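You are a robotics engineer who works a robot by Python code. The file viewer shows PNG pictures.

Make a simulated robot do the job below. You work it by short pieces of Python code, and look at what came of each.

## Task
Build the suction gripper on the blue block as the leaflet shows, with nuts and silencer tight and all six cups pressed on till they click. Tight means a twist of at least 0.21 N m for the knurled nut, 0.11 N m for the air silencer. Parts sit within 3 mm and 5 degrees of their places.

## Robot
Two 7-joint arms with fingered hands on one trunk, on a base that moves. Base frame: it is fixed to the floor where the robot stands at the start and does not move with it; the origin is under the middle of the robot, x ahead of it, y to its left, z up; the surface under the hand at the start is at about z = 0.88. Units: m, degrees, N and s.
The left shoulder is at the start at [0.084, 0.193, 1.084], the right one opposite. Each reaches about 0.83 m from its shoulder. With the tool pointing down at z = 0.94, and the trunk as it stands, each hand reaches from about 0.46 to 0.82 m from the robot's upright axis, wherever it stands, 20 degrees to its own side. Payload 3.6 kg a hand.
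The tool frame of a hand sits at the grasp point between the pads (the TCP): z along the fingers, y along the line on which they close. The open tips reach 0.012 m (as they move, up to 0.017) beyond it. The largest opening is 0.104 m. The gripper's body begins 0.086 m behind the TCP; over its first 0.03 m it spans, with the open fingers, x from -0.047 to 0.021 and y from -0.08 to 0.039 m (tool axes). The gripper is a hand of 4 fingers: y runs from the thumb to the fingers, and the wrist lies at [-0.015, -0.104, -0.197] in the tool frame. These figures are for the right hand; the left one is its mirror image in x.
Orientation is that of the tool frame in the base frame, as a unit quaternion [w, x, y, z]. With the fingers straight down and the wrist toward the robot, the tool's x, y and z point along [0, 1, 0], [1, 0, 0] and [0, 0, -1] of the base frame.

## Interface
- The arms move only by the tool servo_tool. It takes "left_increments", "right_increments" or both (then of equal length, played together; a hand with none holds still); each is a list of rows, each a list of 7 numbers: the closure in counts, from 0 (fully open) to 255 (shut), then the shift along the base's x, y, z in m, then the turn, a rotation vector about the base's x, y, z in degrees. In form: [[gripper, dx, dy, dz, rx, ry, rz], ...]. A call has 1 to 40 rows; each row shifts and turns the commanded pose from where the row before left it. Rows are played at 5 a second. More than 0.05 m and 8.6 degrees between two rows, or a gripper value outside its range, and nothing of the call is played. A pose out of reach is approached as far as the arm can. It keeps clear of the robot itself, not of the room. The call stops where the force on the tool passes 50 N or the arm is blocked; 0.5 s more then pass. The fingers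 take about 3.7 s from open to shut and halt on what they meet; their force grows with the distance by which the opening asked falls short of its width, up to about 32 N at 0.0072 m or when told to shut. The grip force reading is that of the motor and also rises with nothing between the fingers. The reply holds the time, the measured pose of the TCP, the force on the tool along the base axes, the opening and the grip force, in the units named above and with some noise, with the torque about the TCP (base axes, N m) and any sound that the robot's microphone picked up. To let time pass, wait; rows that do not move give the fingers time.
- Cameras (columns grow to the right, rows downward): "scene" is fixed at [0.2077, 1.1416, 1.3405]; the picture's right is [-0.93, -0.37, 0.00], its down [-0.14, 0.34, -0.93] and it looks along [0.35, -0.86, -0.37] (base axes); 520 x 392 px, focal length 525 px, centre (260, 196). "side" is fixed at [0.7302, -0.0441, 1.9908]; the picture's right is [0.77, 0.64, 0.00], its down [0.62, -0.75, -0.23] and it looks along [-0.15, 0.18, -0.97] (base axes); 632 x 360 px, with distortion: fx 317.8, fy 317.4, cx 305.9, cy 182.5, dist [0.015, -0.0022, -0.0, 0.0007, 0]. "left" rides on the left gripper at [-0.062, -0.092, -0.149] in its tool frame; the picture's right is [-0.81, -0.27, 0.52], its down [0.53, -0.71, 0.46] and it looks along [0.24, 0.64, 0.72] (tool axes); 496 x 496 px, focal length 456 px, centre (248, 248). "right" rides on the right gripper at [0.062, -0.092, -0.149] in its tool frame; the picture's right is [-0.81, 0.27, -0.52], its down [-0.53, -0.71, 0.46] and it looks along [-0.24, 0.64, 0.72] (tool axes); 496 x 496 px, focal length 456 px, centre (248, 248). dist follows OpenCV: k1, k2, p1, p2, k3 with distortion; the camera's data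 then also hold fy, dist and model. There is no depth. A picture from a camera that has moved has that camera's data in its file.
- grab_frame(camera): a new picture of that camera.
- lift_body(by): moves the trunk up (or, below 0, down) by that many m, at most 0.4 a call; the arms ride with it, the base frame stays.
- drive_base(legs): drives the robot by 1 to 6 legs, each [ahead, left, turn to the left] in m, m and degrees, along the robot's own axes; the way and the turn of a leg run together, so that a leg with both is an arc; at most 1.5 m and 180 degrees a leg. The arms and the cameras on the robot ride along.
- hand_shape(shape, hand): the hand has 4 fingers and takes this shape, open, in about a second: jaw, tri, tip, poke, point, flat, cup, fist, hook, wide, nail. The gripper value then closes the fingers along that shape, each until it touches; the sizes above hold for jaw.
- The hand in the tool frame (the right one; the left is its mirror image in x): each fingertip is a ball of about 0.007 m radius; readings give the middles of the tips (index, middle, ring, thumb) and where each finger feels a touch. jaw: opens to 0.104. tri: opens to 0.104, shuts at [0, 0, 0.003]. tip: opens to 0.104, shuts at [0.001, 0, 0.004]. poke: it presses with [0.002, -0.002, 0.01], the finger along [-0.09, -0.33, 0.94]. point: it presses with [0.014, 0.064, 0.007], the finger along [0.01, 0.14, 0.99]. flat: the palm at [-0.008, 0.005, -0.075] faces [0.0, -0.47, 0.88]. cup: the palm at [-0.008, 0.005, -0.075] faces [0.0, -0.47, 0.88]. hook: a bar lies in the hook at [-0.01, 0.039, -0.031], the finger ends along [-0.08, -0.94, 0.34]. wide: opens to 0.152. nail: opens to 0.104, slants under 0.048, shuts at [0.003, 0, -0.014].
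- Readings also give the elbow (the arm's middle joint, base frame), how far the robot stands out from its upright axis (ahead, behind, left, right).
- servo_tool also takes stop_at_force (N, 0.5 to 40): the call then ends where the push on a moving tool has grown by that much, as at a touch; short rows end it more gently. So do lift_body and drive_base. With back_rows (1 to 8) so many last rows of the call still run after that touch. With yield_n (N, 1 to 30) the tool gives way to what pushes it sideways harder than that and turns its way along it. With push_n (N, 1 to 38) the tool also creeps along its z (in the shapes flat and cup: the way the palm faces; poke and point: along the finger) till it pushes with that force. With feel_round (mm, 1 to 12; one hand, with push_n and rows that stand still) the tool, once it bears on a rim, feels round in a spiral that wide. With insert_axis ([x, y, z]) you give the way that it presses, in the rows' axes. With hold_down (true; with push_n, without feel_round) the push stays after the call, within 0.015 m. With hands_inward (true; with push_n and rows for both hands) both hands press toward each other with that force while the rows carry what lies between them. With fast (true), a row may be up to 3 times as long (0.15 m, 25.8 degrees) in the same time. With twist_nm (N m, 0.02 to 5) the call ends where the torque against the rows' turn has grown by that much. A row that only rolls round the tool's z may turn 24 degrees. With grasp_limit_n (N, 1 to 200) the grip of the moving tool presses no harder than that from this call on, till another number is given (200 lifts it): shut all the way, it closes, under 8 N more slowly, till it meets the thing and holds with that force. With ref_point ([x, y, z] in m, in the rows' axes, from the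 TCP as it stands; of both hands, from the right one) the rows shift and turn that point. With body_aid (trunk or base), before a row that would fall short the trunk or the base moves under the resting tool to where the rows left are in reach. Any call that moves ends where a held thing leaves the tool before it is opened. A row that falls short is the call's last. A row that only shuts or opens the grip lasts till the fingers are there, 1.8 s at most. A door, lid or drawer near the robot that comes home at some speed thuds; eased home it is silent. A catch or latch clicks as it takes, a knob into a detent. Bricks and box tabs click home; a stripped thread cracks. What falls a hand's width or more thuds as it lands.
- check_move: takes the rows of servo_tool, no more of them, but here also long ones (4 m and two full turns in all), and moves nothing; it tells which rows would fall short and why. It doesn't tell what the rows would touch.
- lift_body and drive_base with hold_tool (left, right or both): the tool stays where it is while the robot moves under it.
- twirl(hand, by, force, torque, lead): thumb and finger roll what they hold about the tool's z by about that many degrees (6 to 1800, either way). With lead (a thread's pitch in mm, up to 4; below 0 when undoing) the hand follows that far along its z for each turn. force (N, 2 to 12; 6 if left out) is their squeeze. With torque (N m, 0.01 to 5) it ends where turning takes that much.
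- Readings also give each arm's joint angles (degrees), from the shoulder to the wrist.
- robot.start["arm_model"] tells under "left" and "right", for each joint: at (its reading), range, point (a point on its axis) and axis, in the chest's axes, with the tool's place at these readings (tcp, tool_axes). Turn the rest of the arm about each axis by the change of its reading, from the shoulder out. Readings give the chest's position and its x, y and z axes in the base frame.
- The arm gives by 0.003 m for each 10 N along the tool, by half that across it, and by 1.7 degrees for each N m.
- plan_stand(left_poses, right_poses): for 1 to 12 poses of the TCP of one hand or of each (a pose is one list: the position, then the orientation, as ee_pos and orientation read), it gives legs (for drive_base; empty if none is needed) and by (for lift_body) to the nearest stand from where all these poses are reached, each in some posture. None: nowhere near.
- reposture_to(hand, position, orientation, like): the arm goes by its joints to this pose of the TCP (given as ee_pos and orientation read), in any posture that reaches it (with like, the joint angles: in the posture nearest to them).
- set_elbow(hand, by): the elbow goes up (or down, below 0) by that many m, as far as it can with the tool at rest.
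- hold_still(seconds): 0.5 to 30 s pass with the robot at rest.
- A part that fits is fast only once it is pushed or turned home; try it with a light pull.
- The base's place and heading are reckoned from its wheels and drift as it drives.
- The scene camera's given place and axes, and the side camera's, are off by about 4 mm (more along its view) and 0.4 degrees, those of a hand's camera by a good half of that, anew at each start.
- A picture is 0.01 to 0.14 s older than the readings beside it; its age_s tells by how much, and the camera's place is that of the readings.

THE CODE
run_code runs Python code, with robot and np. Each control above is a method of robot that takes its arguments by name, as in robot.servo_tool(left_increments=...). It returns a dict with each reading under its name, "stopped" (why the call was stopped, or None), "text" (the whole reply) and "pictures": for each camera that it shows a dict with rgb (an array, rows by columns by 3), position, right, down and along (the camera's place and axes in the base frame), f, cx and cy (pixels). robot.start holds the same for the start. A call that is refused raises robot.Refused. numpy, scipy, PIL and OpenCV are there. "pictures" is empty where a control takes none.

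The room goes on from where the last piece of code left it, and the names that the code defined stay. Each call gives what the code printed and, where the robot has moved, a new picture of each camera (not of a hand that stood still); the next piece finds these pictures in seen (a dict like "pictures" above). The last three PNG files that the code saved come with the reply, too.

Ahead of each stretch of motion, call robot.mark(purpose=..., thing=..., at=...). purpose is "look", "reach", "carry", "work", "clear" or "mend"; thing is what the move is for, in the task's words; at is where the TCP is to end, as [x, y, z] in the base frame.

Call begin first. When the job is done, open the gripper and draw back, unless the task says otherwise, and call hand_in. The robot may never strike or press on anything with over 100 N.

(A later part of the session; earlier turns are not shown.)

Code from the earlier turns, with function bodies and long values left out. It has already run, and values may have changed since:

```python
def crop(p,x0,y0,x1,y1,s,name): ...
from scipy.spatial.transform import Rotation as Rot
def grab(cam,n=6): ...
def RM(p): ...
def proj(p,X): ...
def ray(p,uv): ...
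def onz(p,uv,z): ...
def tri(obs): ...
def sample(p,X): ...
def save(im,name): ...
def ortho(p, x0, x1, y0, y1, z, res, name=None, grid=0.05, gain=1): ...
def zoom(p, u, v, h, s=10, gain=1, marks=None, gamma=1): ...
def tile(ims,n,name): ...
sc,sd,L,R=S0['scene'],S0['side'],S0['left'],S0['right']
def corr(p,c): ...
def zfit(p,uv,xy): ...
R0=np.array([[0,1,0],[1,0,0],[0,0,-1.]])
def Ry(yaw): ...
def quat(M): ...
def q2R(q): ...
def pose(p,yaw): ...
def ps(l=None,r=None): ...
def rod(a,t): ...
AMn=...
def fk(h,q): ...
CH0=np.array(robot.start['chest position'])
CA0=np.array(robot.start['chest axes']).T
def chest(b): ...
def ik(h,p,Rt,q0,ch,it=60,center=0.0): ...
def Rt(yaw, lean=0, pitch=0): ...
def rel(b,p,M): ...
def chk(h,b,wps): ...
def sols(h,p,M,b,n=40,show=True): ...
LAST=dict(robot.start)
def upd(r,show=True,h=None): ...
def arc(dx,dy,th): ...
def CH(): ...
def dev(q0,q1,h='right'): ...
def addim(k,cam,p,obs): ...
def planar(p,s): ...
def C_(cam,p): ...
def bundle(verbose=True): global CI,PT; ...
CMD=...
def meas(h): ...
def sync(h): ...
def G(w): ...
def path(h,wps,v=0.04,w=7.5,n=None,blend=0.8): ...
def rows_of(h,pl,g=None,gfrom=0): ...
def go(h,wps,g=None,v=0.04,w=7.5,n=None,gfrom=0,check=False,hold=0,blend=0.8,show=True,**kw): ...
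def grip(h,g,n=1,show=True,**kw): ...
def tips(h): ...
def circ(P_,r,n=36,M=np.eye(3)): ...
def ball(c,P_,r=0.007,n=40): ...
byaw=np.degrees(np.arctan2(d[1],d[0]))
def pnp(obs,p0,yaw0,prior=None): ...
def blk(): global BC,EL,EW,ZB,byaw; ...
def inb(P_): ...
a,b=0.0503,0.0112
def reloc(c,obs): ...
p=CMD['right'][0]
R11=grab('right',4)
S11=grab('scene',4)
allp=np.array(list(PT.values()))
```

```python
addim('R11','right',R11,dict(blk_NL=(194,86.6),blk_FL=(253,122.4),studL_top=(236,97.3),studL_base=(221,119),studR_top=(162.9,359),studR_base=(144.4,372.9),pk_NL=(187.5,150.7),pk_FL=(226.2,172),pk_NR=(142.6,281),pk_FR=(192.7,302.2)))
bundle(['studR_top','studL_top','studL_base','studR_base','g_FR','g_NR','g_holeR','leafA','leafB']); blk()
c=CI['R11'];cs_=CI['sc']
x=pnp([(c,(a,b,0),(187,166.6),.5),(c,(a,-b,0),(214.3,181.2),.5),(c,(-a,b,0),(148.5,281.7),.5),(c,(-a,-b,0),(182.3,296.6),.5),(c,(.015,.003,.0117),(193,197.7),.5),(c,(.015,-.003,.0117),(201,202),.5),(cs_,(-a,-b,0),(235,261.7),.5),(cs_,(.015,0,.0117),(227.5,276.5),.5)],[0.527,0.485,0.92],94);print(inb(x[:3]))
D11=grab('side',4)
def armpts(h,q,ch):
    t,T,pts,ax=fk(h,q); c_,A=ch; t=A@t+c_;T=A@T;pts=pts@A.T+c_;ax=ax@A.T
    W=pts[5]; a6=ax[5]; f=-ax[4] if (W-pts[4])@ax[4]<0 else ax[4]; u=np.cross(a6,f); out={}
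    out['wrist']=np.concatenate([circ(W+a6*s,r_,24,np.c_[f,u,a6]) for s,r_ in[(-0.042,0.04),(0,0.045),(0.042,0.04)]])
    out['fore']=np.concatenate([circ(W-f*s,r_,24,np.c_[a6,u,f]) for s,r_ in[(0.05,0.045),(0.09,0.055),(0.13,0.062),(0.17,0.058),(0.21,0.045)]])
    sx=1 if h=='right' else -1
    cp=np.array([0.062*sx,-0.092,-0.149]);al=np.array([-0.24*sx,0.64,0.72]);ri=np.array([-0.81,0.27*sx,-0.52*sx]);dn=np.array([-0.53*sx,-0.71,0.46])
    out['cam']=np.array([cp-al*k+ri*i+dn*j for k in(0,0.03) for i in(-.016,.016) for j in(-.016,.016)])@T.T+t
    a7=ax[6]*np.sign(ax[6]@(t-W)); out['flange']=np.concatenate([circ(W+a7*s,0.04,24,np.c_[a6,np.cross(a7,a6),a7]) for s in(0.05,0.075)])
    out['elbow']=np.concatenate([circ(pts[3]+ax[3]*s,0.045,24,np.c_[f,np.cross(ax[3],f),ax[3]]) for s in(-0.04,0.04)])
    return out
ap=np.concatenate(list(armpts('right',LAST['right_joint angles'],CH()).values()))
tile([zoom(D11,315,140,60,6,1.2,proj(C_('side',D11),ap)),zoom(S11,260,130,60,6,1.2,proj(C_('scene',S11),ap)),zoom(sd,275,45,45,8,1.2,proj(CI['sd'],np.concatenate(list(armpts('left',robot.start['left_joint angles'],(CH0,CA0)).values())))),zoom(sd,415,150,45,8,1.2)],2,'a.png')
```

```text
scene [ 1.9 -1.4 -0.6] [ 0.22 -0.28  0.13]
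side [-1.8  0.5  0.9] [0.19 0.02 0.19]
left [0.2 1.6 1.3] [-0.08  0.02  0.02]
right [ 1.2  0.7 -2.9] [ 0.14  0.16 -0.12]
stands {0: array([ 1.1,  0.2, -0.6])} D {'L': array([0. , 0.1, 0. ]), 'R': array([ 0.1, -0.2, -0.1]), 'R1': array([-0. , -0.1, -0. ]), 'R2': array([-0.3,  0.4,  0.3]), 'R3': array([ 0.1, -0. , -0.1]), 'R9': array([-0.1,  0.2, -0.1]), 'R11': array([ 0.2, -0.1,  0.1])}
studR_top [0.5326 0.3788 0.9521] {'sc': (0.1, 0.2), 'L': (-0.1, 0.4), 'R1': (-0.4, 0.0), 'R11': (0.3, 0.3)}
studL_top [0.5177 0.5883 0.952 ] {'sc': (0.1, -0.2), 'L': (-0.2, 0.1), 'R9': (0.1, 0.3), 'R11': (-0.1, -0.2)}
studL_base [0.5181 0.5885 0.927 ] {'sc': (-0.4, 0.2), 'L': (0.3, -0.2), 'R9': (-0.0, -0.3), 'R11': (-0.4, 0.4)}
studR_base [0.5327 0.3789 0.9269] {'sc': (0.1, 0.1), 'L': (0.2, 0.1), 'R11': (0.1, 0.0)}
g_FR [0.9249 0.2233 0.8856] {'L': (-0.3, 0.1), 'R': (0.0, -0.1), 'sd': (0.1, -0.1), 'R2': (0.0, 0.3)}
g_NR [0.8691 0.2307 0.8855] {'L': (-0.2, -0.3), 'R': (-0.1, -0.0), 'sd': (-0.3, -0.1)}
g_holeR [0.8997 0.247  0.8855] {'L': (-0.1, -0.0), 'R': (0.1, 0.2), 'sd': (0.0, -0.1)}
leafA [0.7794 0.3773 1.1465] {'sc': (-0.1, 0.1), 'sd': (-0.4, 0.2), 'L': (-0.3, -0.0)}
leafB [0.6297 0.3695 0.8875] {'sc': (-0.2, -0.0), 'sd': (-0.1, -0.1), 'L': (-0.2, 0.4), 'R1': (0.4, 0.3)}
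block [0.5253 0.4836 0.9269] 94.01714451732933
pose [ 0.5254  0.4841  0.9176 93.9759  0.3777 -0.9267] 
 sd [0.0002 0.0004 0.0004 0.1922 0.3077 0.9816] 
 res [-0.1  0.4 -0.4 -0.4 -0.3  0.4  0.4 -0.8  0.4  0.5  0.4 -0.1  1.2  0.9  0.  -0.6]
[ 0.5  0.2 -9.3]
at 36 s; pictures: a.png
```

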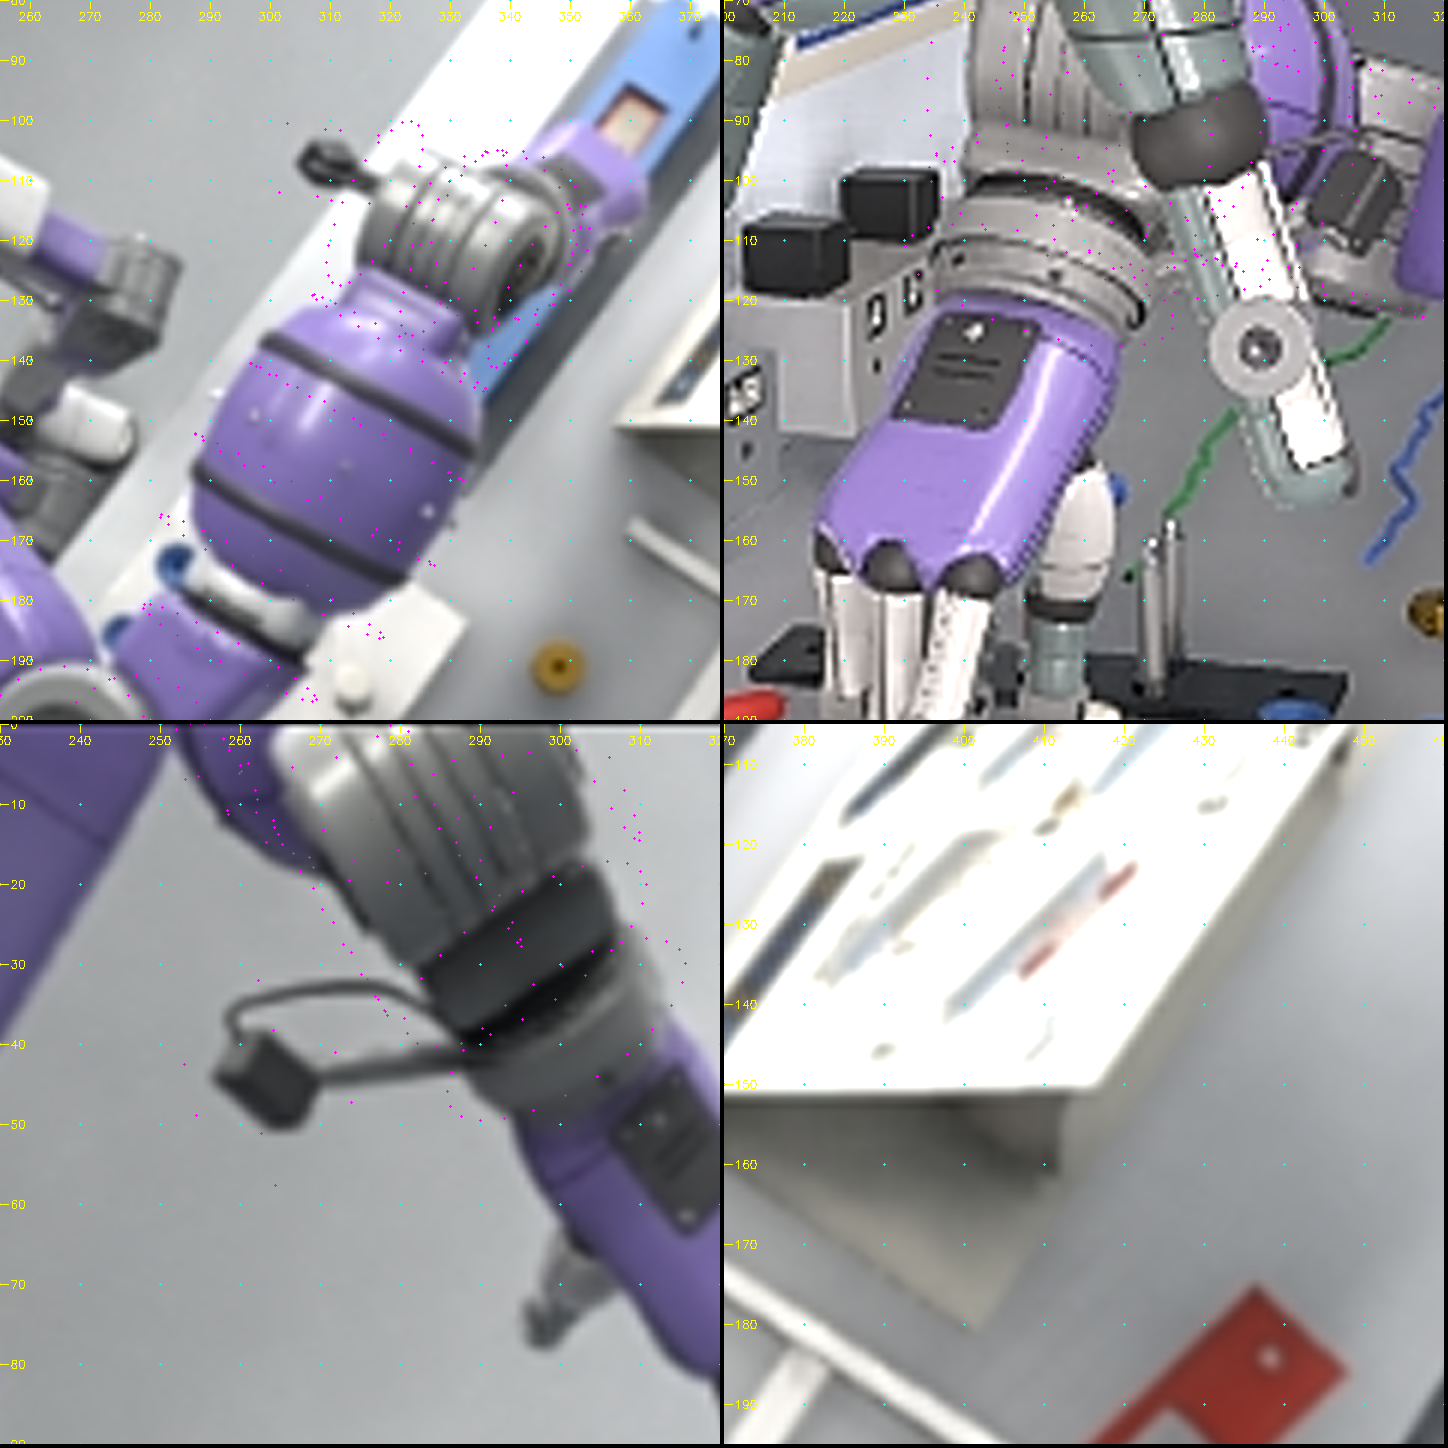

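```python
def leafdist(X):
    B=PT['leafB'];u=PT['leafA']-B;H=np.linalg.norm(u);u/=H;v=EL-(EL@u)*u;v/=np.linalg.norm(v);n=np.cross(v,u)
    c=(X-B)@np.c_[u,v,n]; d=np.maximum(np.maximum(np.array([0,0,0])-c,c-np.array([H,0.42,0.006])),0)
    d1=np.linalg.norm(d,axis=1)
    d=np.maximum(np.maximum(np.array([0.74,0.45,0.88])-X,X-np.array([0.81,0.73,1.08])),0)
    return min(d1.min(),np.linalg.norm(d,axis=1).min())
cL=CI['L'];csd=CI['sd']
gz=0.8855
gw={n:onz(cL,uv,gz) for n,uv in dict(wFL=(228.7,171.7),wNL=(231,184.3),wFR=(288.3,137),wNR=(292.7,149.7)).items()}
gh=onz(csd,(438.2,184.1),gz); d=gh-PT['g_holeR']; print(np.linalg.norm(d),np.degrees(np.arctan2(d[1],d[0])),(gh+PT['g_holeR'])/2,np.mean(list(gw.values()),0))
gyaw=np.degrees(np.arctan2(d[1],d[0]))-90; gl=d/np.linalg.norm(d); gwv=np.array([gl[1],-gl[0],0]); GC=PT['g_holeR']+gl*0.105
for off in [0,-0.01,-0.02]:
  for lean in [5,8,11]:
    for qi in [[113,24,-70,54,50,-61,69],[130,24,-100,54,70,-50,69]]:
        P_=GC-gwv*0.0215+gl*off; P_[2]=0.886
        q,e,m,pts=ik('right',P_,Rt(gyaw,lean),qi,CH())
        print(off,lean,np.round(q),round(e,4),np.round(pts[3],2),{k:round(leafdist(v)*1000) for k,v in armpts('right',q,CH()).items()})
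```

```text
0.2087439412369941 82.28658420451131 [0.9137 0.3505 0.8855] [0.9137 0.3503 0.8855]
0 5 [119.  14. -76.  40.  48. -70.  60.] 0.0 [0.57 0.15 1.06] {'wrist': 0, 'fore': 46, 'cam': 7, 'flange': 67, 'elbow': 211}
0 5 [ 128.   14. -104.   40.   72.  -62.   65.] 0.0 [0.57 0.14 1.1 ] {'wrist': 0, 'fore': 49, 'cam': 7, 'flange': 67, 'elbow': 228}
0 8 [118.  16. -75.  44.  49. -69.  62.] 0.0 [0.57 0.13 1.06] {'wrist': 1, 'fore': 57, 'cam': 16, 'flange': 69, 'elbow': 220}
0 8 [ 128.   16. -103.   44.   71.  -60.   68.] 0.0 [0.57 0.13 1.1 ] {'wrist': 4, 'fore': 60, 'cam': 16, 'flange': 69, 'elbow': 239}
0 11 [117.  19. -74.  47.  49. -68.  64.] 0.0 [0.57 0.12 1.05] {'wrist': 11, 'fore': 68, 'cam': 26, 'flange': 70, 'elbow': 230}
0 11 [ 128.   19. -103.   47.   71.  -58.   71.] 0.0 [0.57 0.12 1.1 ] {'wrist': 10, 'fore': 71, 'cam': 26, 'flange': 70, 'elbow': 250}
-0.01 5 [119.  16. -76.  44.  48. -71.  61.] 0.0 [0.57 0.13 1.06] {'wrist': 1, 'fore': 57, 'cam': 17, 'flange': 69, 'elbow': 221}
-0.01 5 [ 129.   16. -104.   44.   71.  -62.   67.] 0.0 [0.57 0.13 1.1 ] {'wrist': 4, 'fore': 60, 'cam': 17, 'flange': 69, 'elbow': 240}
-0.01 8 [118.  19. -75.  47.  49. -70.  63.] 0.0 [0.57 0.12 1.06] {'wrist': 10, 'fore': 68, 'cam': 26, 'flange': 71, 'elbow': 231}
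-0.01 8 [ 129.   19. -104.   47.   71.  -60.   69.] 0.0 [0.57 0.12 1.1 ] {'wrist': 9, 'fore': 71, 'cam': 26, 'flange': 71, 'elbow': 251}
-0.01 11 [117.  21. -74.  51.  49. -69.  65.] 0.0001 [0.57 0.1  1.05] {'wrist': 18, 'fore': 78, 'cam': 33, 'flange': 73, 'elbow': 240}
-0.01 11 [ 129.   21. -103.   51.   70.  -58.   72.] 0.0 [0.57 0.1  1.1 ] {'wrist': 19, 'fore': 82, 'cam': 33, 'flange': 73, 'elbow': 261}
-0.02 5 [118.  19. -76.  47.  48. -72.  62.] 0.0 [0.57 0.12 1.06] {'wrist': 10, 'fore': 68, 'cam': 27, 'flange': 72, 'elbow': 232}
-0.02 5 [ 129.   19. -104.   47.   71.  -62.   68.] 0.0 [0.57 0.12 1.1 ] {'wrist': 9, 'fore': 71, 'cam': 27, 'flange': 71, 'elbow': 251}
-0.02 8 [117.  21. -75.  51.  49. -71.  64.] 0.0001 [0.57 0.1  1.05] {'wrist': 18, 'fore': 78, 'cam': 33, 'flange': 74, 'elbow': 241}
-0.02 8 [ 129.   21. -104.   51.   70.  -60.   70.] 0.0 [0.57 0.1  1.1 ] {'wrist': 19, 'fore': 82, 'cam': 33, 'flange': 74, 'elbow': 262}
-0.02 11 [116.  23. -73.  53.  49. -69.  65.] 0.0 [0.57 0.09 1.05] {'wrist': 27, 'fore': 89, 'cam': 33, 'flange': 77, 'elbow': 250}
-0.02 11 [ 129.   24. -103.   53.   70.  -58.   73.] 0.0 [0.58 0.09 1.1 ] {'wrist': 28, 'fore': 92, 'cam': 33, 'flange': 77, 'elbow': 272}
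at 36 s; pictures: none, as the robot has not moved
```

```python
print('H bar end',onz(cL,(270.3,173.7),0.894),onz(cL,(276.3,170),0.894),onz(cL,(329,264.5),0.894))
Pf=GC+gwv*0.0215; Pf[2]=0.886
go('right',[((0.60,0.25,1.0),Rt(50)),((0.92,0.22,0.93),Rt(gyaw,6)),(Pf,None)],check='only')
for b_ in [(0.112,0.22,22),(0.15,0.235,22),(0.125,0.225,30),(0.13,0.24,28)]:
    ch=chest(b_); print(b_,ch[0]+ch[1]@AMn['right']['P'][1])
    for n,p,M in [('gpick',Pf,Rt(gyaw,6)),('gpick-8',Pf-gl*0.008,Rt(gyaw,6)),('gup',Pf+[0,0,0.03],Rt(gyaw,6)),('gplace',(0.546,0.485,0.96),Rt(4,6)),('gplace0',(0.546,0.485,0.93),Rt(4,6)),('ppick',(0.697,-0.017,0.893),Rt(96)),('pplace',(0.525,0.484,0.97),Rt(4)),('pway',(0.525,0.35,1.0),Rt(15))]:
        q,e,m,pts=ik('right',p,M,[125,30,-85,80,80,-60,20],ch,it=80,center=30)
        print('   ',n,np.round(q).astype(int),round(e,4),round(m),np.round(pts[3],2),{k:round(leafdist(v)*1000) for k,v in armpts('right',q,ch).items()})
```

```text
H bar end [0.8659 0.3424 0.894 ] [0.8651 0.332  0.894 ] [0.6745 0.3285 0.894 ]
19 right hand would fall short: row 18, 19 (row 18: the arm is stretched; short by 0.017 m and 0.0 degrees; the last pose is in reach with the trunk moved by -0.15 m; with body_aid the robot looks for a place from which the rows are in reach)
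right fingertips at the last pose, as now bent (base frame): [[0.963, 0.345, 0.881], [0.93, 0.336, 0.932], [0.924, 0.319, 0.938], [0.907, 0.353, 0.882]]
(0.112, 0.22, 22) [0.2623 0.0731 1.0834]
    gpick [122  -1 -80   2  62 -55  41] 0.017 0 [0.55 0.19 1.08] {'wrist': 23, 'fore': 36, 'cam': 28, 'flange': 94, 'elbow': 174}
    gpick-8 [123  -1 -78   2  60 -56  40] 0.0128 0 [0.56 0.18 1.08] {'wrist': 28, 'fore': 42, 'cam': 34, 'flange': 100, 'elbow': 176}
    gup [125  -1 -80   2  61 -58  40] 0.0172 0 [0.55 0.19 1.09] {'wrist': 14, 'fore': 37, 'cam': 28, 'flange': 83, 'elbow': 180}
    gplace [142   8 -95 103  71 -93 115] 0.0 22 [0.54 0.17 1.18] {'wrist': 238, 'fore': 197, 'cam': 253, 'flange': 205, 'elbow': 240}
    gplace0 [139   8 -97 105  67 -92 117] 0.0 23 [0.55 0.17 1.16] {'wrist': 223, 'fore': 182, 'cam': 238, 'flange': 190, 'elbow': 229}
    ppick [ 99  82 -60  79 122 -86 -77] 0.0 29 [ 0.44 -0.18  1.07] {'wrist': 437, 'fore': 472, 'cam': 477, 'flange': 417, 'elbow': 554}
    pplace [147   3 -97 101  78 -96 114] 0.0 19 [0.53 0.19 1.2 ] {'wrist': 262, 'fore': 219, 'cam': 272, 'flange': 229, 'elbow': 247}
    pway [148  30 -89 129  79 -97 104] 0.0 15 [0.55 0.05 1.2 ] {'wrist': 283, 'fore': 267, 'cam': 305, 'flange': 251, 'elbow': 338}
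(0.15, 0.235, 22) [0.3003 0.0881 1.0834]
    gpick [118  18 -74  44  48 -70  60] 0.0 41 [0.61 0.14 1.06] {'wrist': 27, 'fore': 55, 'cam': 29, 'flange': 93, 'elbow': 201}
    gpick-8 [117  20 -74  47  48 -71  61] 0.0 43 [0.61 0.13 1.06] {'wrist': 31, 'fore': 64, 'cam': 37, 'flange': 100, 'elbow': 210}
    gup [121  18 -74  44  50 -72  59] 0.0 41 [0.61 0.14 1.08] {'wrist': 16, 'fore': 54, 'cam': 29, 'flange': 90, 'elbow': 202}
    gplace [145   7 -96 111  74 -95 123] 0.0 20 [0.58 0.19 1.19] {'wrist': 239, 'fore': 184, 'cam': 253, 'flange': 205, 'elbow': 215}
    gplace0 [141   7 -98 112  70 -94 125] 0.0 21 [0.58 0.19 1.18] {'wrist': 224, 'fore': 169, 'cam': 238, 'flange': 190, 'elbow': 202}
    ppick [102  90 -67  89 126 -82 -78] 0.0 33 [ 0.44 -0.19  1.08] {'wrist': 437, 'fore': 474, 'cam': 477, 'flange': 417, 'elbow': 567}
    pplace [149   2 -96 108  81 -97 121] 0.0 18 [0.56 0.21 1.22] {'wrist': 262, 'fore': 207, 'cam': 272, 'flange': 229, 'elbow': 221}
    pway [150  29 -88 136  83 -99 112] 0.0 8 [0.58 0.07 1.21] {'wrist': 284, 'fore': 255, 'cam': 305, 'flange': 251, 'elbow': 311}
(0.125, 0.225, 30) [0.2943 0.1005 1.0834]
    gpick [117  27 -73  44  48 -69  59] 0.0 42 [0.6  0.14 1.06] {'wrist': 27, 'fore': 54, 'cam': 29, 'flange': 93, 'elbow': 197}
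    gpick-8 [117  29 -73  46  49 -70  59] 0.0 44 [0.6  0.13 1.06] {'wrist': 31, 'fore': 62, 'cam': 37, 'flange': 100, 'elbow': 206}
    gup [120  27 -73  43  50 -72  57] 0.0 41 [0.6  0.15 1.07] {'wrist': 16, 'fore': 52, 'cam': 29, 'flange': 91, 'elbow': 198}
    gplace [144  17 -98 113  73 -96 122] 0.0 19 [0.58 0.19 1.19] {'wrist': 239, 'fore': 182, 'cam': 253, 'flange': 205, 'elbow': 213}
    gplace0 [ 141   17 -100  114   69  -95  124] 0.0 20 [0.58 0.19 1.17] {'wrist': 224, 'fore': 168, 'cam': 238, 'flange': 190, 'elbow': 201}
    ppick [111  98 -79  85 128 -83 -81] 0.0 32 [ 0.44 -0.18  1.09] {'wrist': 437, 'fore': 471, 'cam': 477, 'flange': 417, 'elbow': 558}
    pplace [149  12 -99 110  81 -98 121] 0.0 17 [0.56 0.21 1.21] {'wrist': 262, 'fore': 205, 'cam': 272, 'flange': 229, 'elbow': 219}
    pway [ 150   39  -89  138   83 -101  110] 0.0 6 [0.58 0.06 1.2 ] {'wrist': 284, 'fore': 253, 'cam': 305, 'flange': 251, 'elbow': 309}
(0.13, 0.24, 28) [0.2949 0.1096 1.0834]
    gpick [117  27 -73  46  49 -70  59] 0.0 44 [0.61 0.14 1.06] {'wrist': 27, 'fore': 54, 'cam': 29, 'flange': 93, 'elbow': 198}
    gpick-8 [117  29 -73  49  49 -70  59] 0.0 45 [0.61 0.13 1.06] {'wrist': 31, 'fore': 63, 'cam': 37, 'flange': 100, 'elbow': 207}
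    gup [120  27 -73  46  50 -72  57] 0.0 43 [0.61 0.14 1.07] {'wrist': 16, 'fore': 53, 'cam': 29, 'flange': 91, 'elbow': 199}
    gplace [145  17 -97 115  74 -95 123] 0.0 20 [0.58 0.19 1.19] {'wrist': 239, 'fore': 182, 'cam': 253, 'flange': 205, 'elbow': 211}
    gplace0 [141  17 -99 116  70 -95 125] 0.0 20 [0.58 0.19 1.17] {'wrist': 224, 'fore': 167, 'cam': 238, 'flange': 190, 'elbow': 200}
    ppick [109  96 -77  84 128 -84 -82] 0.0 31 [ 0.44 -0.17  1.09] {'wrist': 437, 'fore': 469, 'cam': 477, 'flange': 417, 'elbow': 552}
    pplace [149  12 -98 112  81 -98 122] 0.0 17 [0.56 0.21 1.21] {'wrist': 262, 'fore': 205, 'cam': 272, 'flange': 229, 'elbow': 217}
    pway [ 150   39  -88  139   83 -100  110] 0.0 5 [0.58 0.06 1.2 ] {'wrist': 284, 'fore': 253, 'cam': 305, 'flange': 251, 'elbow': 310}
at 36 s; pictures: scene, side
```

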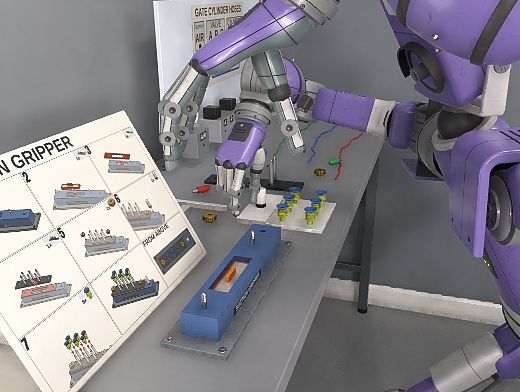

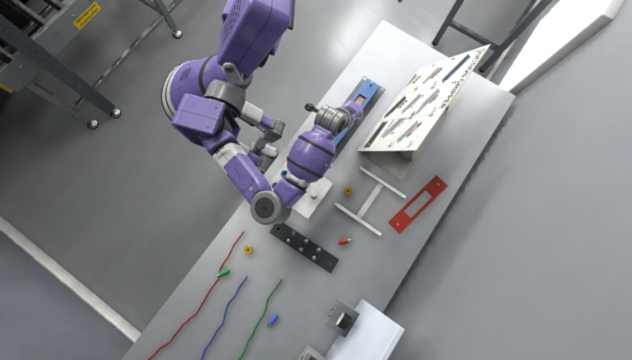

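```python
robot.mark(purpose='reach',thing='red gasket',at=[float(a) for a in Pf])
r=upd(robot.drive_base(legs=[[0.04,0,0]]),False); print(r['stopped'],LAST['robot x, y, heading']); CUR=2
r=upd(robot.hand_shape(shape='nail',hand='right'),h='right'); sync('right'); sync('left'); CMD['right'][2]=0
r=go('right',[((0.62,0.23,1.0),Rt(55,2)),((0.87,0.19,0.975),Rt(0,6)),((0.915,0.25,0.935),Rt(gyaw,6))],g=G(0.024),check=True,grasp_limit_n=200)
```

```text
None [0.1502, 0.2364, 21.9]
t: 38.1
right_ee_pos: [0.5835, 0.3955, 0.9986]
right_orientation: [0.0, 0.043, 0.999, -0.001]
right_force: [0.5, 0.7, 1.1]
right_wrist_torque: [-0.01, 0.03, 0.03]
right_width: 0.0978
right_grasp_force: 0.1
right_shape: nail
right_fingertips: [[-0.0001, 0.0578, 0.0024], [-0.008, -0.0047, -0.0478], [-0.0246, -0.0073, -0.056], [-0.0002, -0.0579, 0.0024]]
right_joint angles: [127.9, 40.1, -72.5, 115.1, 93.1, -71.0, 14.3]
right_elbow: [0.6065, 0.0157, 1.1064]
t: 41.9
right_ee_pos: [0.9127, 0.2498, 0.9367]
right_orientation: [-0.035, 0.752, 0.657, 0.037]
right_force: [0.2, -0.4, 0.5]
right_wrist_torque: [-0.03, 0.02, -0.02]
right_width: 0.0246
right_grasp_force: 0.1
right_shape: nail
right_fingertips: [[0.002, 0.019, -0.0139], [-0.0075, -0.0035, -0.0467], [-0.0246, -0.0073, -0.056], [0.0024, -0.0196, -0.0154]]
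right_joint angles: [123.9, 39.0, -79.8, 69.3, 57.2, -76.5, 62.7]
right_elbow: [0.6093, 0.0225, 1.0821]
right joints allow a turn about the tool's z of: [50.0, -80.0]
stopped: None | err mm [-2.3 -0.2  1.7] deg [-0.13  0.25  0.01]
at 42 s; pictures: scene, right, left, side
```

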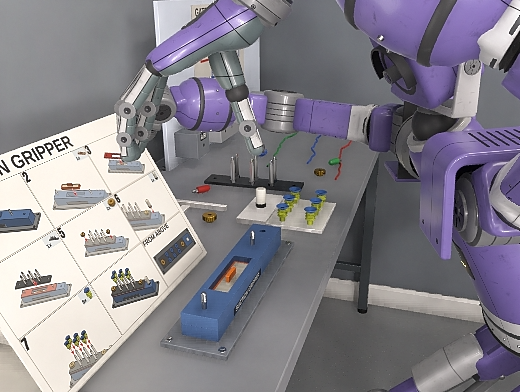

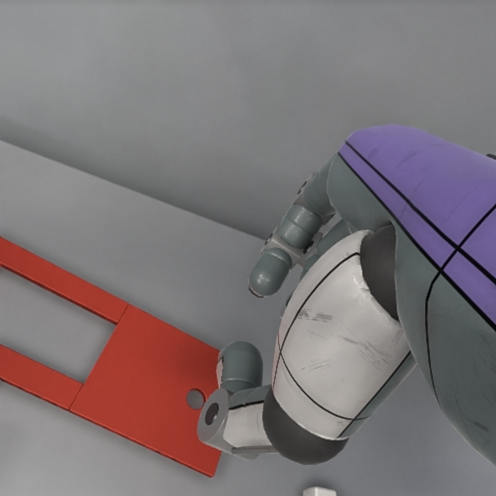

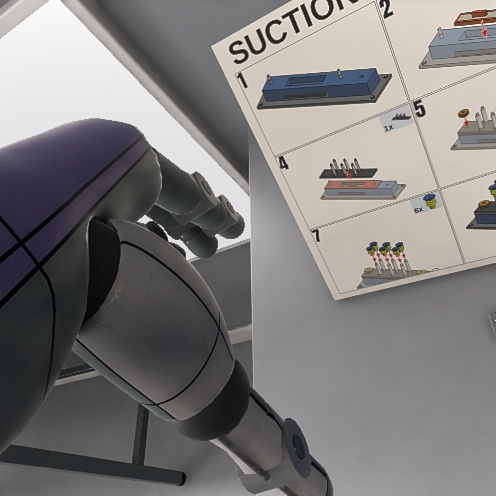

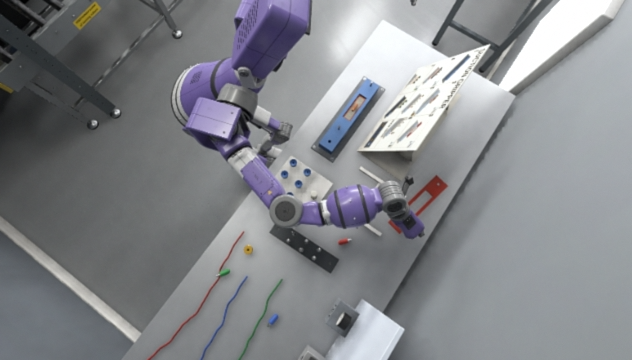

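```python
R12=grab('right',4); c=C_('right',R12); T=tips('right'); print(T); allp=np.array(list(PT.values()))
tile([zoom(R12,268,275,32,10,1.5,proj(c,ball(c,T[0]))),zoom(R12,230,375,45,7,1.5,proj(c,np.r_[allp,ball(c,T[3])])),zoom(R12,100,355,64,5,1.2,proj(c,list(gw.values()))),zoom(R12,200,440,50,6.4,1.2,proj(c,allp))],2,'a.png')
```

```text
[[0.9317 0.2478 0.9507]
 [0.9078 0.2381 0.9824]
 [0.9016 0.2209 0.9899]
 [0.8934 0.2532 0.9523]]
at 42 s; pictures: a.png
```

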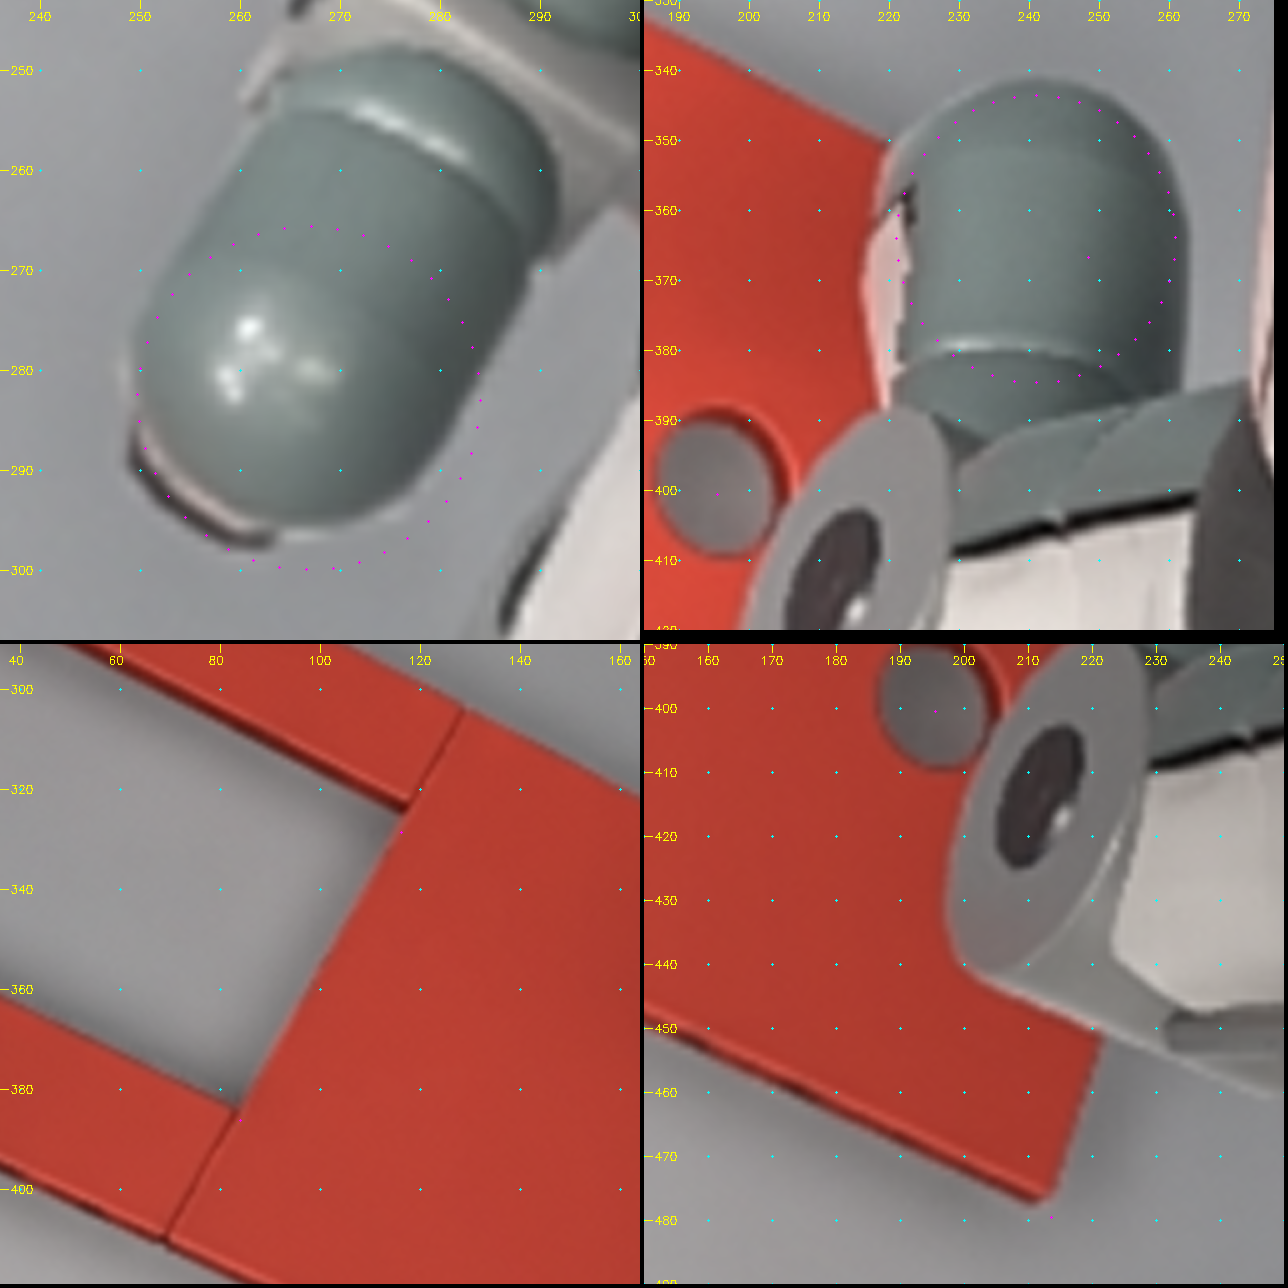

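```python
q={n:onz(c,uv,gz) for n,uv in dict(wF=(118.7,322),wN=(83.5,383.7),oF=(129,303.7),oN=(69.3,408.5),hole=(196.6,398.6),NR=(213.8,476),oF0=(0,236),oN0=(0,378.3)).items()}
for n,v in q.items(): print(n,v,round((v-GC)@gl*1000,1),round((v-GC)@gwv*1000,1))
Pr=(q['wF']+q['oF'])/2+gl*0.0545; print(Pr)
M=Rt(gyaw,6,-1.5)
r=go('right',[((0.925,0.275,0.897),M),((Pr[0],Pr[1],0.889),None)],v=0.02,check=True)
print({k:round(leafdist(v)*1000) for k,v in armpts('right',LAST['right_joint angles'],CH()).items()}); print(tips('right'))
```

```text
wF [0.9241 0.2934 0.8855] -55.8 17.9
wN [0.8915 0.298  0.8855] -55.6 -14.9
oF [0.9351 0.2919 0.8855] -55.8 29.0
oN [0.8802 0.2996 0.8855] -55.5 -26.4
hole [0.9008 0.2468 0.8855] -105.1 1.1
NR [0.8705 0.2309 0.8855] -124.9 -26.7
oF0 [0.9448 0.359  0.8855] 12.0 29.6
oN0 [0.8836 0.3295 0.8855] -25.4 -27.0
[0.9369 0.3467 0.8855]
t: 43.9
right_ee_pos: [0.934, 0.3467, 0.8895]
right_orientation: [-0.027, 0.751, 0.658, 0.048]
right_force: [0.9, -0.2, -0.2]
right_wrist_torque: [0.0, -0.03, -0.03]
right_width: 0.0246
right_grasp_force: 0.1
right_shape: nail
right_fingertips: [[0.002, 0.019, -0.0139], [-0.0075, -0.0035, -0.0467], [-0.0246, -0.0073, -0.056], [0.0024, -0.0196, -0.0154]]
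right_joint angles: [120.9, 19.6, -81.7, 46.8, 52.9, -68.5, 63.4]
right_elbow: [0.6137, 0.1314, 1.0694]
right joints allow a turn about the tool's z of: [20.0, -60.0]
stopped: None | err mm [-2.9  0.   0.5] deg [0.2  0.17 0.25]
{'wrist': 24, 'fore': 59, 'cam': 31, 'flange': 93, 'elbow': 213}
[[0.9526 0.3447 0.904 ]
 [0.9279 0.3349 0.935 ]
 [0.9215 0.3176 0.9423]
 [0.9143 0.3501 0.9046]]
at 44 s; pictures: scene, right, side
```

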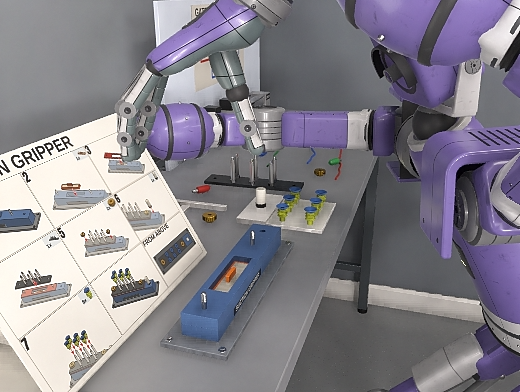

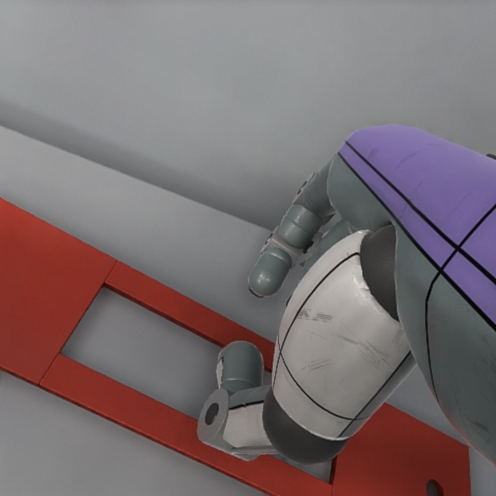

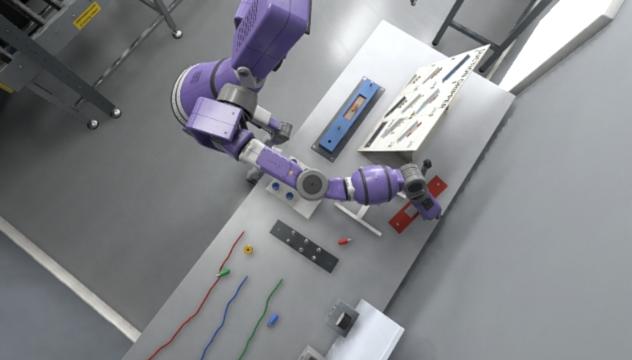

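```python
CMD['right'][0]=meas('right')[0]
R13=grab('right',4); c=C_('right',R13); T=tips('right')
tile([zoom(R13,110,272,25,8,1.5),zoom(R13,50,370,25,8,1.5),zoom(R13,335,471,25,8,2),zoom(R13,450,466,30,6.6,2)],4,'a.png')
q={n:onz(c,uv,gz) for n,uv in dict(wF=(104,283),oF=(116,260),wN=(59.5,352),oN=(39,384),wFR=(331,483),FR=(470,447)).items()}
for n,v in q.items(): print(n,v,round((v-GC)@gl*1000,1),round((v-GC)@gwv*1000,1))
m_=(T[0]+T[3])/2; print((m_-GC)@gl,(m_-GC)@gwv)
```

```text
wF [0.9388 0.4051 0.8855] 56.9 17.6
oF [0.9505 0.4044 0.8855] 57.7 29.3
wN [0.908  0.4096 0.8855] 57.2 -13.6
oN [0.896  0.4112 0.8855] 57.2 -25.7
wFR [0.8928 0.3002 0.8855] -53.3 -14.0
FR [0.9258 0.2246 0.8855] -123.7 28.9
-0.0010289466867543036 0.01999926843048075
at 44 s; pictures: a.png
```

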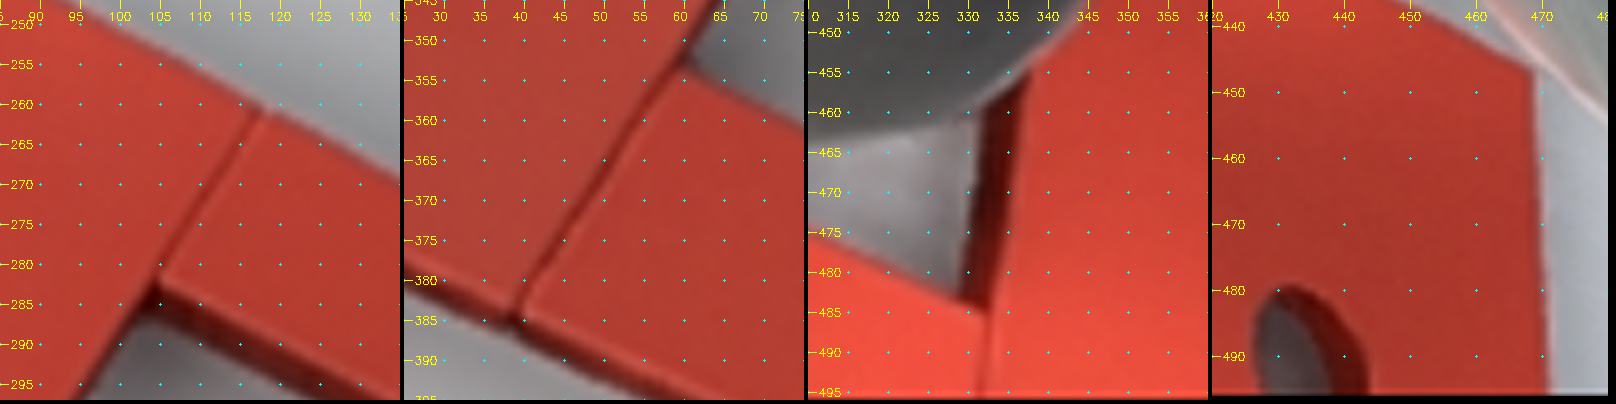

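```python
p=CMD['right'][0]+gwv*0.0033+gl*0.0015
r=go('right',[(p+[0,0,-0.007],None),(p+[0,0,-0.017],None)],v=0.002,stop_at_force=3)
print(tips('right'))
R14=grab('right',2)
```

```text
t: 46.4
right_ee_pos: [0.9399, 0.3482, 0.8724]
right_orientation: [-0.027, 0.751, 0.658, 0.048]
right_force: [0.2, 0.3, 0.2]
right_wrist_torque: [-0.02, 0.02, 0.01]
right_width: 0.0246
right_grasp_force: 0.1
right_shape: nail
right_fingertips: [[0.002, 0.019, -0.0139], [-0.0075, -0.0035, -0.0467], [-0.0246, -0.0073, -0.056], [0.0024, -0.0196, -0.0154]]
right_touch: [-, -, -, [-0.0008, -0.042, -0.0111]]
right_joint angles: [119.4, 18.4, -81.6, 43.9, 52.2, -66.3, 62.7]
right_elbow: [0.6088, 0.1362, 1.063]
right joints allow a turn about the tool's z of: [20.0, -60.0]
stopped: None | err mm [ 2.4  0.5 -0.1] deg [0.2  0.17 0.25]
[[0.9585 0.3462 0.8869]
 [0.9338 0.3364 0.9179]
 [0.9274 0.3191 0.9252]
 [0.9202 0.3516 0.8875]]
at 46 s; pictures: scene, right, side
```

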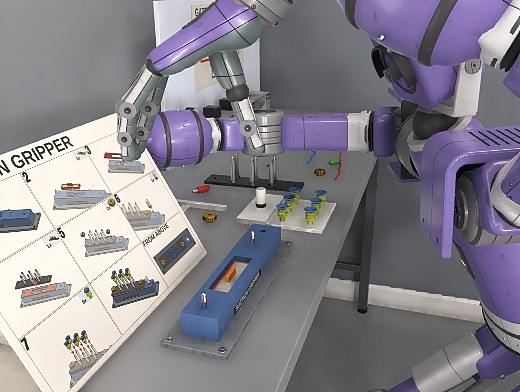

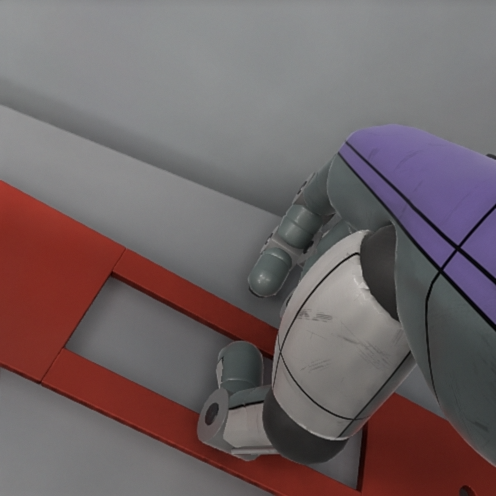

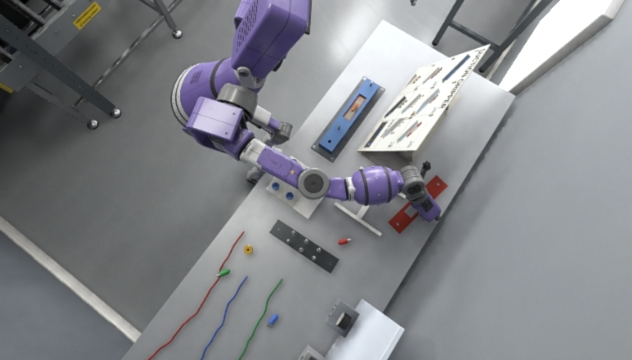

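```python
CMD['right'][0]=meas('right')[0]
c=C_('right',R14)
print(R13['position'],R14['position'],meas('right')[0]+meas('right')[1]@np.array([0.062,-0.092,-0.149]))
tile([zoom(R14,120,262,25,8,1.5),zoom(R14,52,366,25,8,1.5),zoom(R14,360,471,25,8,2),zoom(R14,365,425,25,8,2),zoom(R14,255,320,50,4,1.6)],3,'a.png')
```

```text
[0.8483 0.4061 1.0417] [0.852  0.4057 1.0255] [0.8513 0.4061 1.0251]
at 46 s; pictures: a.png
```

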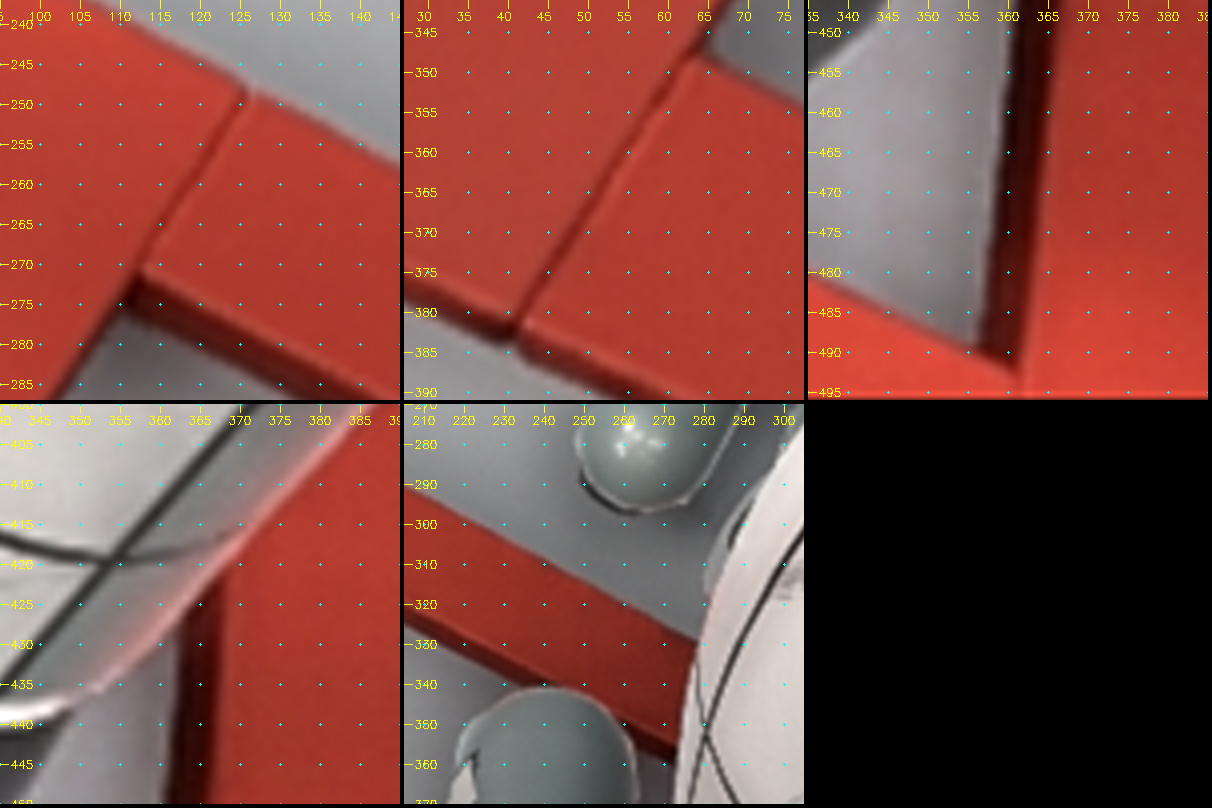

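```python
gl_,gw_,go_=0.0555,0.016,0.0275
def settled(h,p):
    sx=1 if h=='right' else -1
    P0=robot.start['pictures'][h]; Mc=RM(P0)@R0  # rows: camera axes in tool frame (approx)
    Mc=np.array([[-0.8100,0.2756*sx,-0.5176*sx],[-0.5337*sx,-0.7122,0.4560],[-0.2430*sx,0.6455,0.7240]])
    U,_,Vt=np.linalg.svd(RM(p).T@Mc); M=U@Vt
    return p['position']-M@np.array([0.062*sx,-0.092,-0.149]),M
for P_,o in [(R13,[(105,282),(118,260.3),(60,353),(39.3,384),(332.3,485.3)]),(R14,[(112.5,270.7),(126,247.8),(64,347.3),(41.5,381.3),(361.7,493)])]:
    c=C_('right',P_)
    x=pnp([(c,m,uv,.5) for m,uv in zip([(gl_,-gw_,0),(gl_,-go_,0),(gl_,gw_,0),(gl_,go_,0),(-gl_,gw_,0)],o)],GC,82)
    p,M=settled('right',P_); Q=Rot.from_euler('ZYX',x[3:],degrees=True).as_matrix(); print('tcp',p,'rail in tool',(x[:3]+Q@[0,-0.02175,0]-p)@M)
```

```text
pose [ 0.9155  0.3523  0.8858 82.1979 -0.5886  0.2712] 
 sd [0.0003 0.0001 0.0004 0.2653 0.8022 1.0017] 
 res [-0.7 -0.3  0.6  0.1 -1.2  0.3  1.2 -0.2  0.   0.1]
tcp [0.9365 0.3481 0.8889] rail in tool [0.0009 0.0003 0.0033]
pose [ 0.9144  0.3508  0.8864 82.3511 -0.8893  1.396 ] 
 sd [0.0002 0.0001 0.0004 0.22   0.648  0.8349] 
 res [-0.9 -0.3  0.8  0.1 -1.   0.1  1.1 -0.1  0.   0.1]
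tcp [0.94   0.3474 0.8726] rail in tool [ 0.0014 -0.0038 -0.0133]
at 46 s; pictures: none, as the robot has not moved
```

```python
g0=CMD['right'][2]
r=robot.servo_tool(right_increments=[[g0,-0.001,0,0,0,0,0]]*2+[[g0,0,0,0,0,0,0]]*3,push_n=3); upd(r,True,'right')
r=grip('right',255,n=6,push_n=3,grasp_limit_n=5)
R15=grab('right',2); save(zoom(R15,255,330,60,7,1.6),'a.png')
```

```text
t: 47.5
right_ee_pos: [0.9381, 0.3485, 0.8727]
right_orientation: [-0.028, 0.751, 0.658, 0.047]
right_force: [1.4, -1.4, 4.2]
right_mean force: [1.56, -0.91, 3.19]
right_wrist_torque: [0.02, 0.16, 0.05]
right_width: 0.024
right_grasp_force: 0.1
right_shape: nail
right_fingertips: [[0.002, 0.019, -0.0139], [-0.0075, -0.0035, -0.0467], [-0.0246, -0.0073, -0.056], [0.0036, -0.0195, -0.0151]]
right_touch: [-, -, -, [-0.0003, -0.0379, -0.0112]]
right_joint angles: [119.3, 18.7, -81.6, 44.8, 52.2, -66.7, 63.1]
right_elbow: [0.6108, 0.1343, 1.0583]
right joints allow a turn about the tool's z of: [20.0, -60.0]
t: 50.3
right_ee_pos: [0.9378, 0.3485, 0.8721]
right_orientation: [-0.028, 0.752, 0.657, 0.048]
right_force: [-0.5, 0.3, 3.0]
right_mean force: [0.28, 0.02, 3.02]
right_wrist_torque: [-0.02, -0.02, -0.02]
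right_width: 0.0085
right_grasp_force: 5.2
right_shape: nail
right_fingertips: [[0.0027, 0.0101, -0.0147], [-0.0074, -0.0038, -0.0567], [-0.0251, -0.0043, -0.0652], [0.0025, -0.0135, -0.0158]]
right_touch: [[0.0012, 0.0051, -0.009], -, -, [0.001, -0.0065, -0.01]]
right_joint angles: [119.1, 18.9, -81.5, 45.2, 51.8, -66.6, 63.4]
right_elbow: [0.6106, 0.1319, 1.0568]
right joints allow a turn about the tool's z of: [20.0, -60.0]
at 50 s; pictures: scene, right, side, a.png
```

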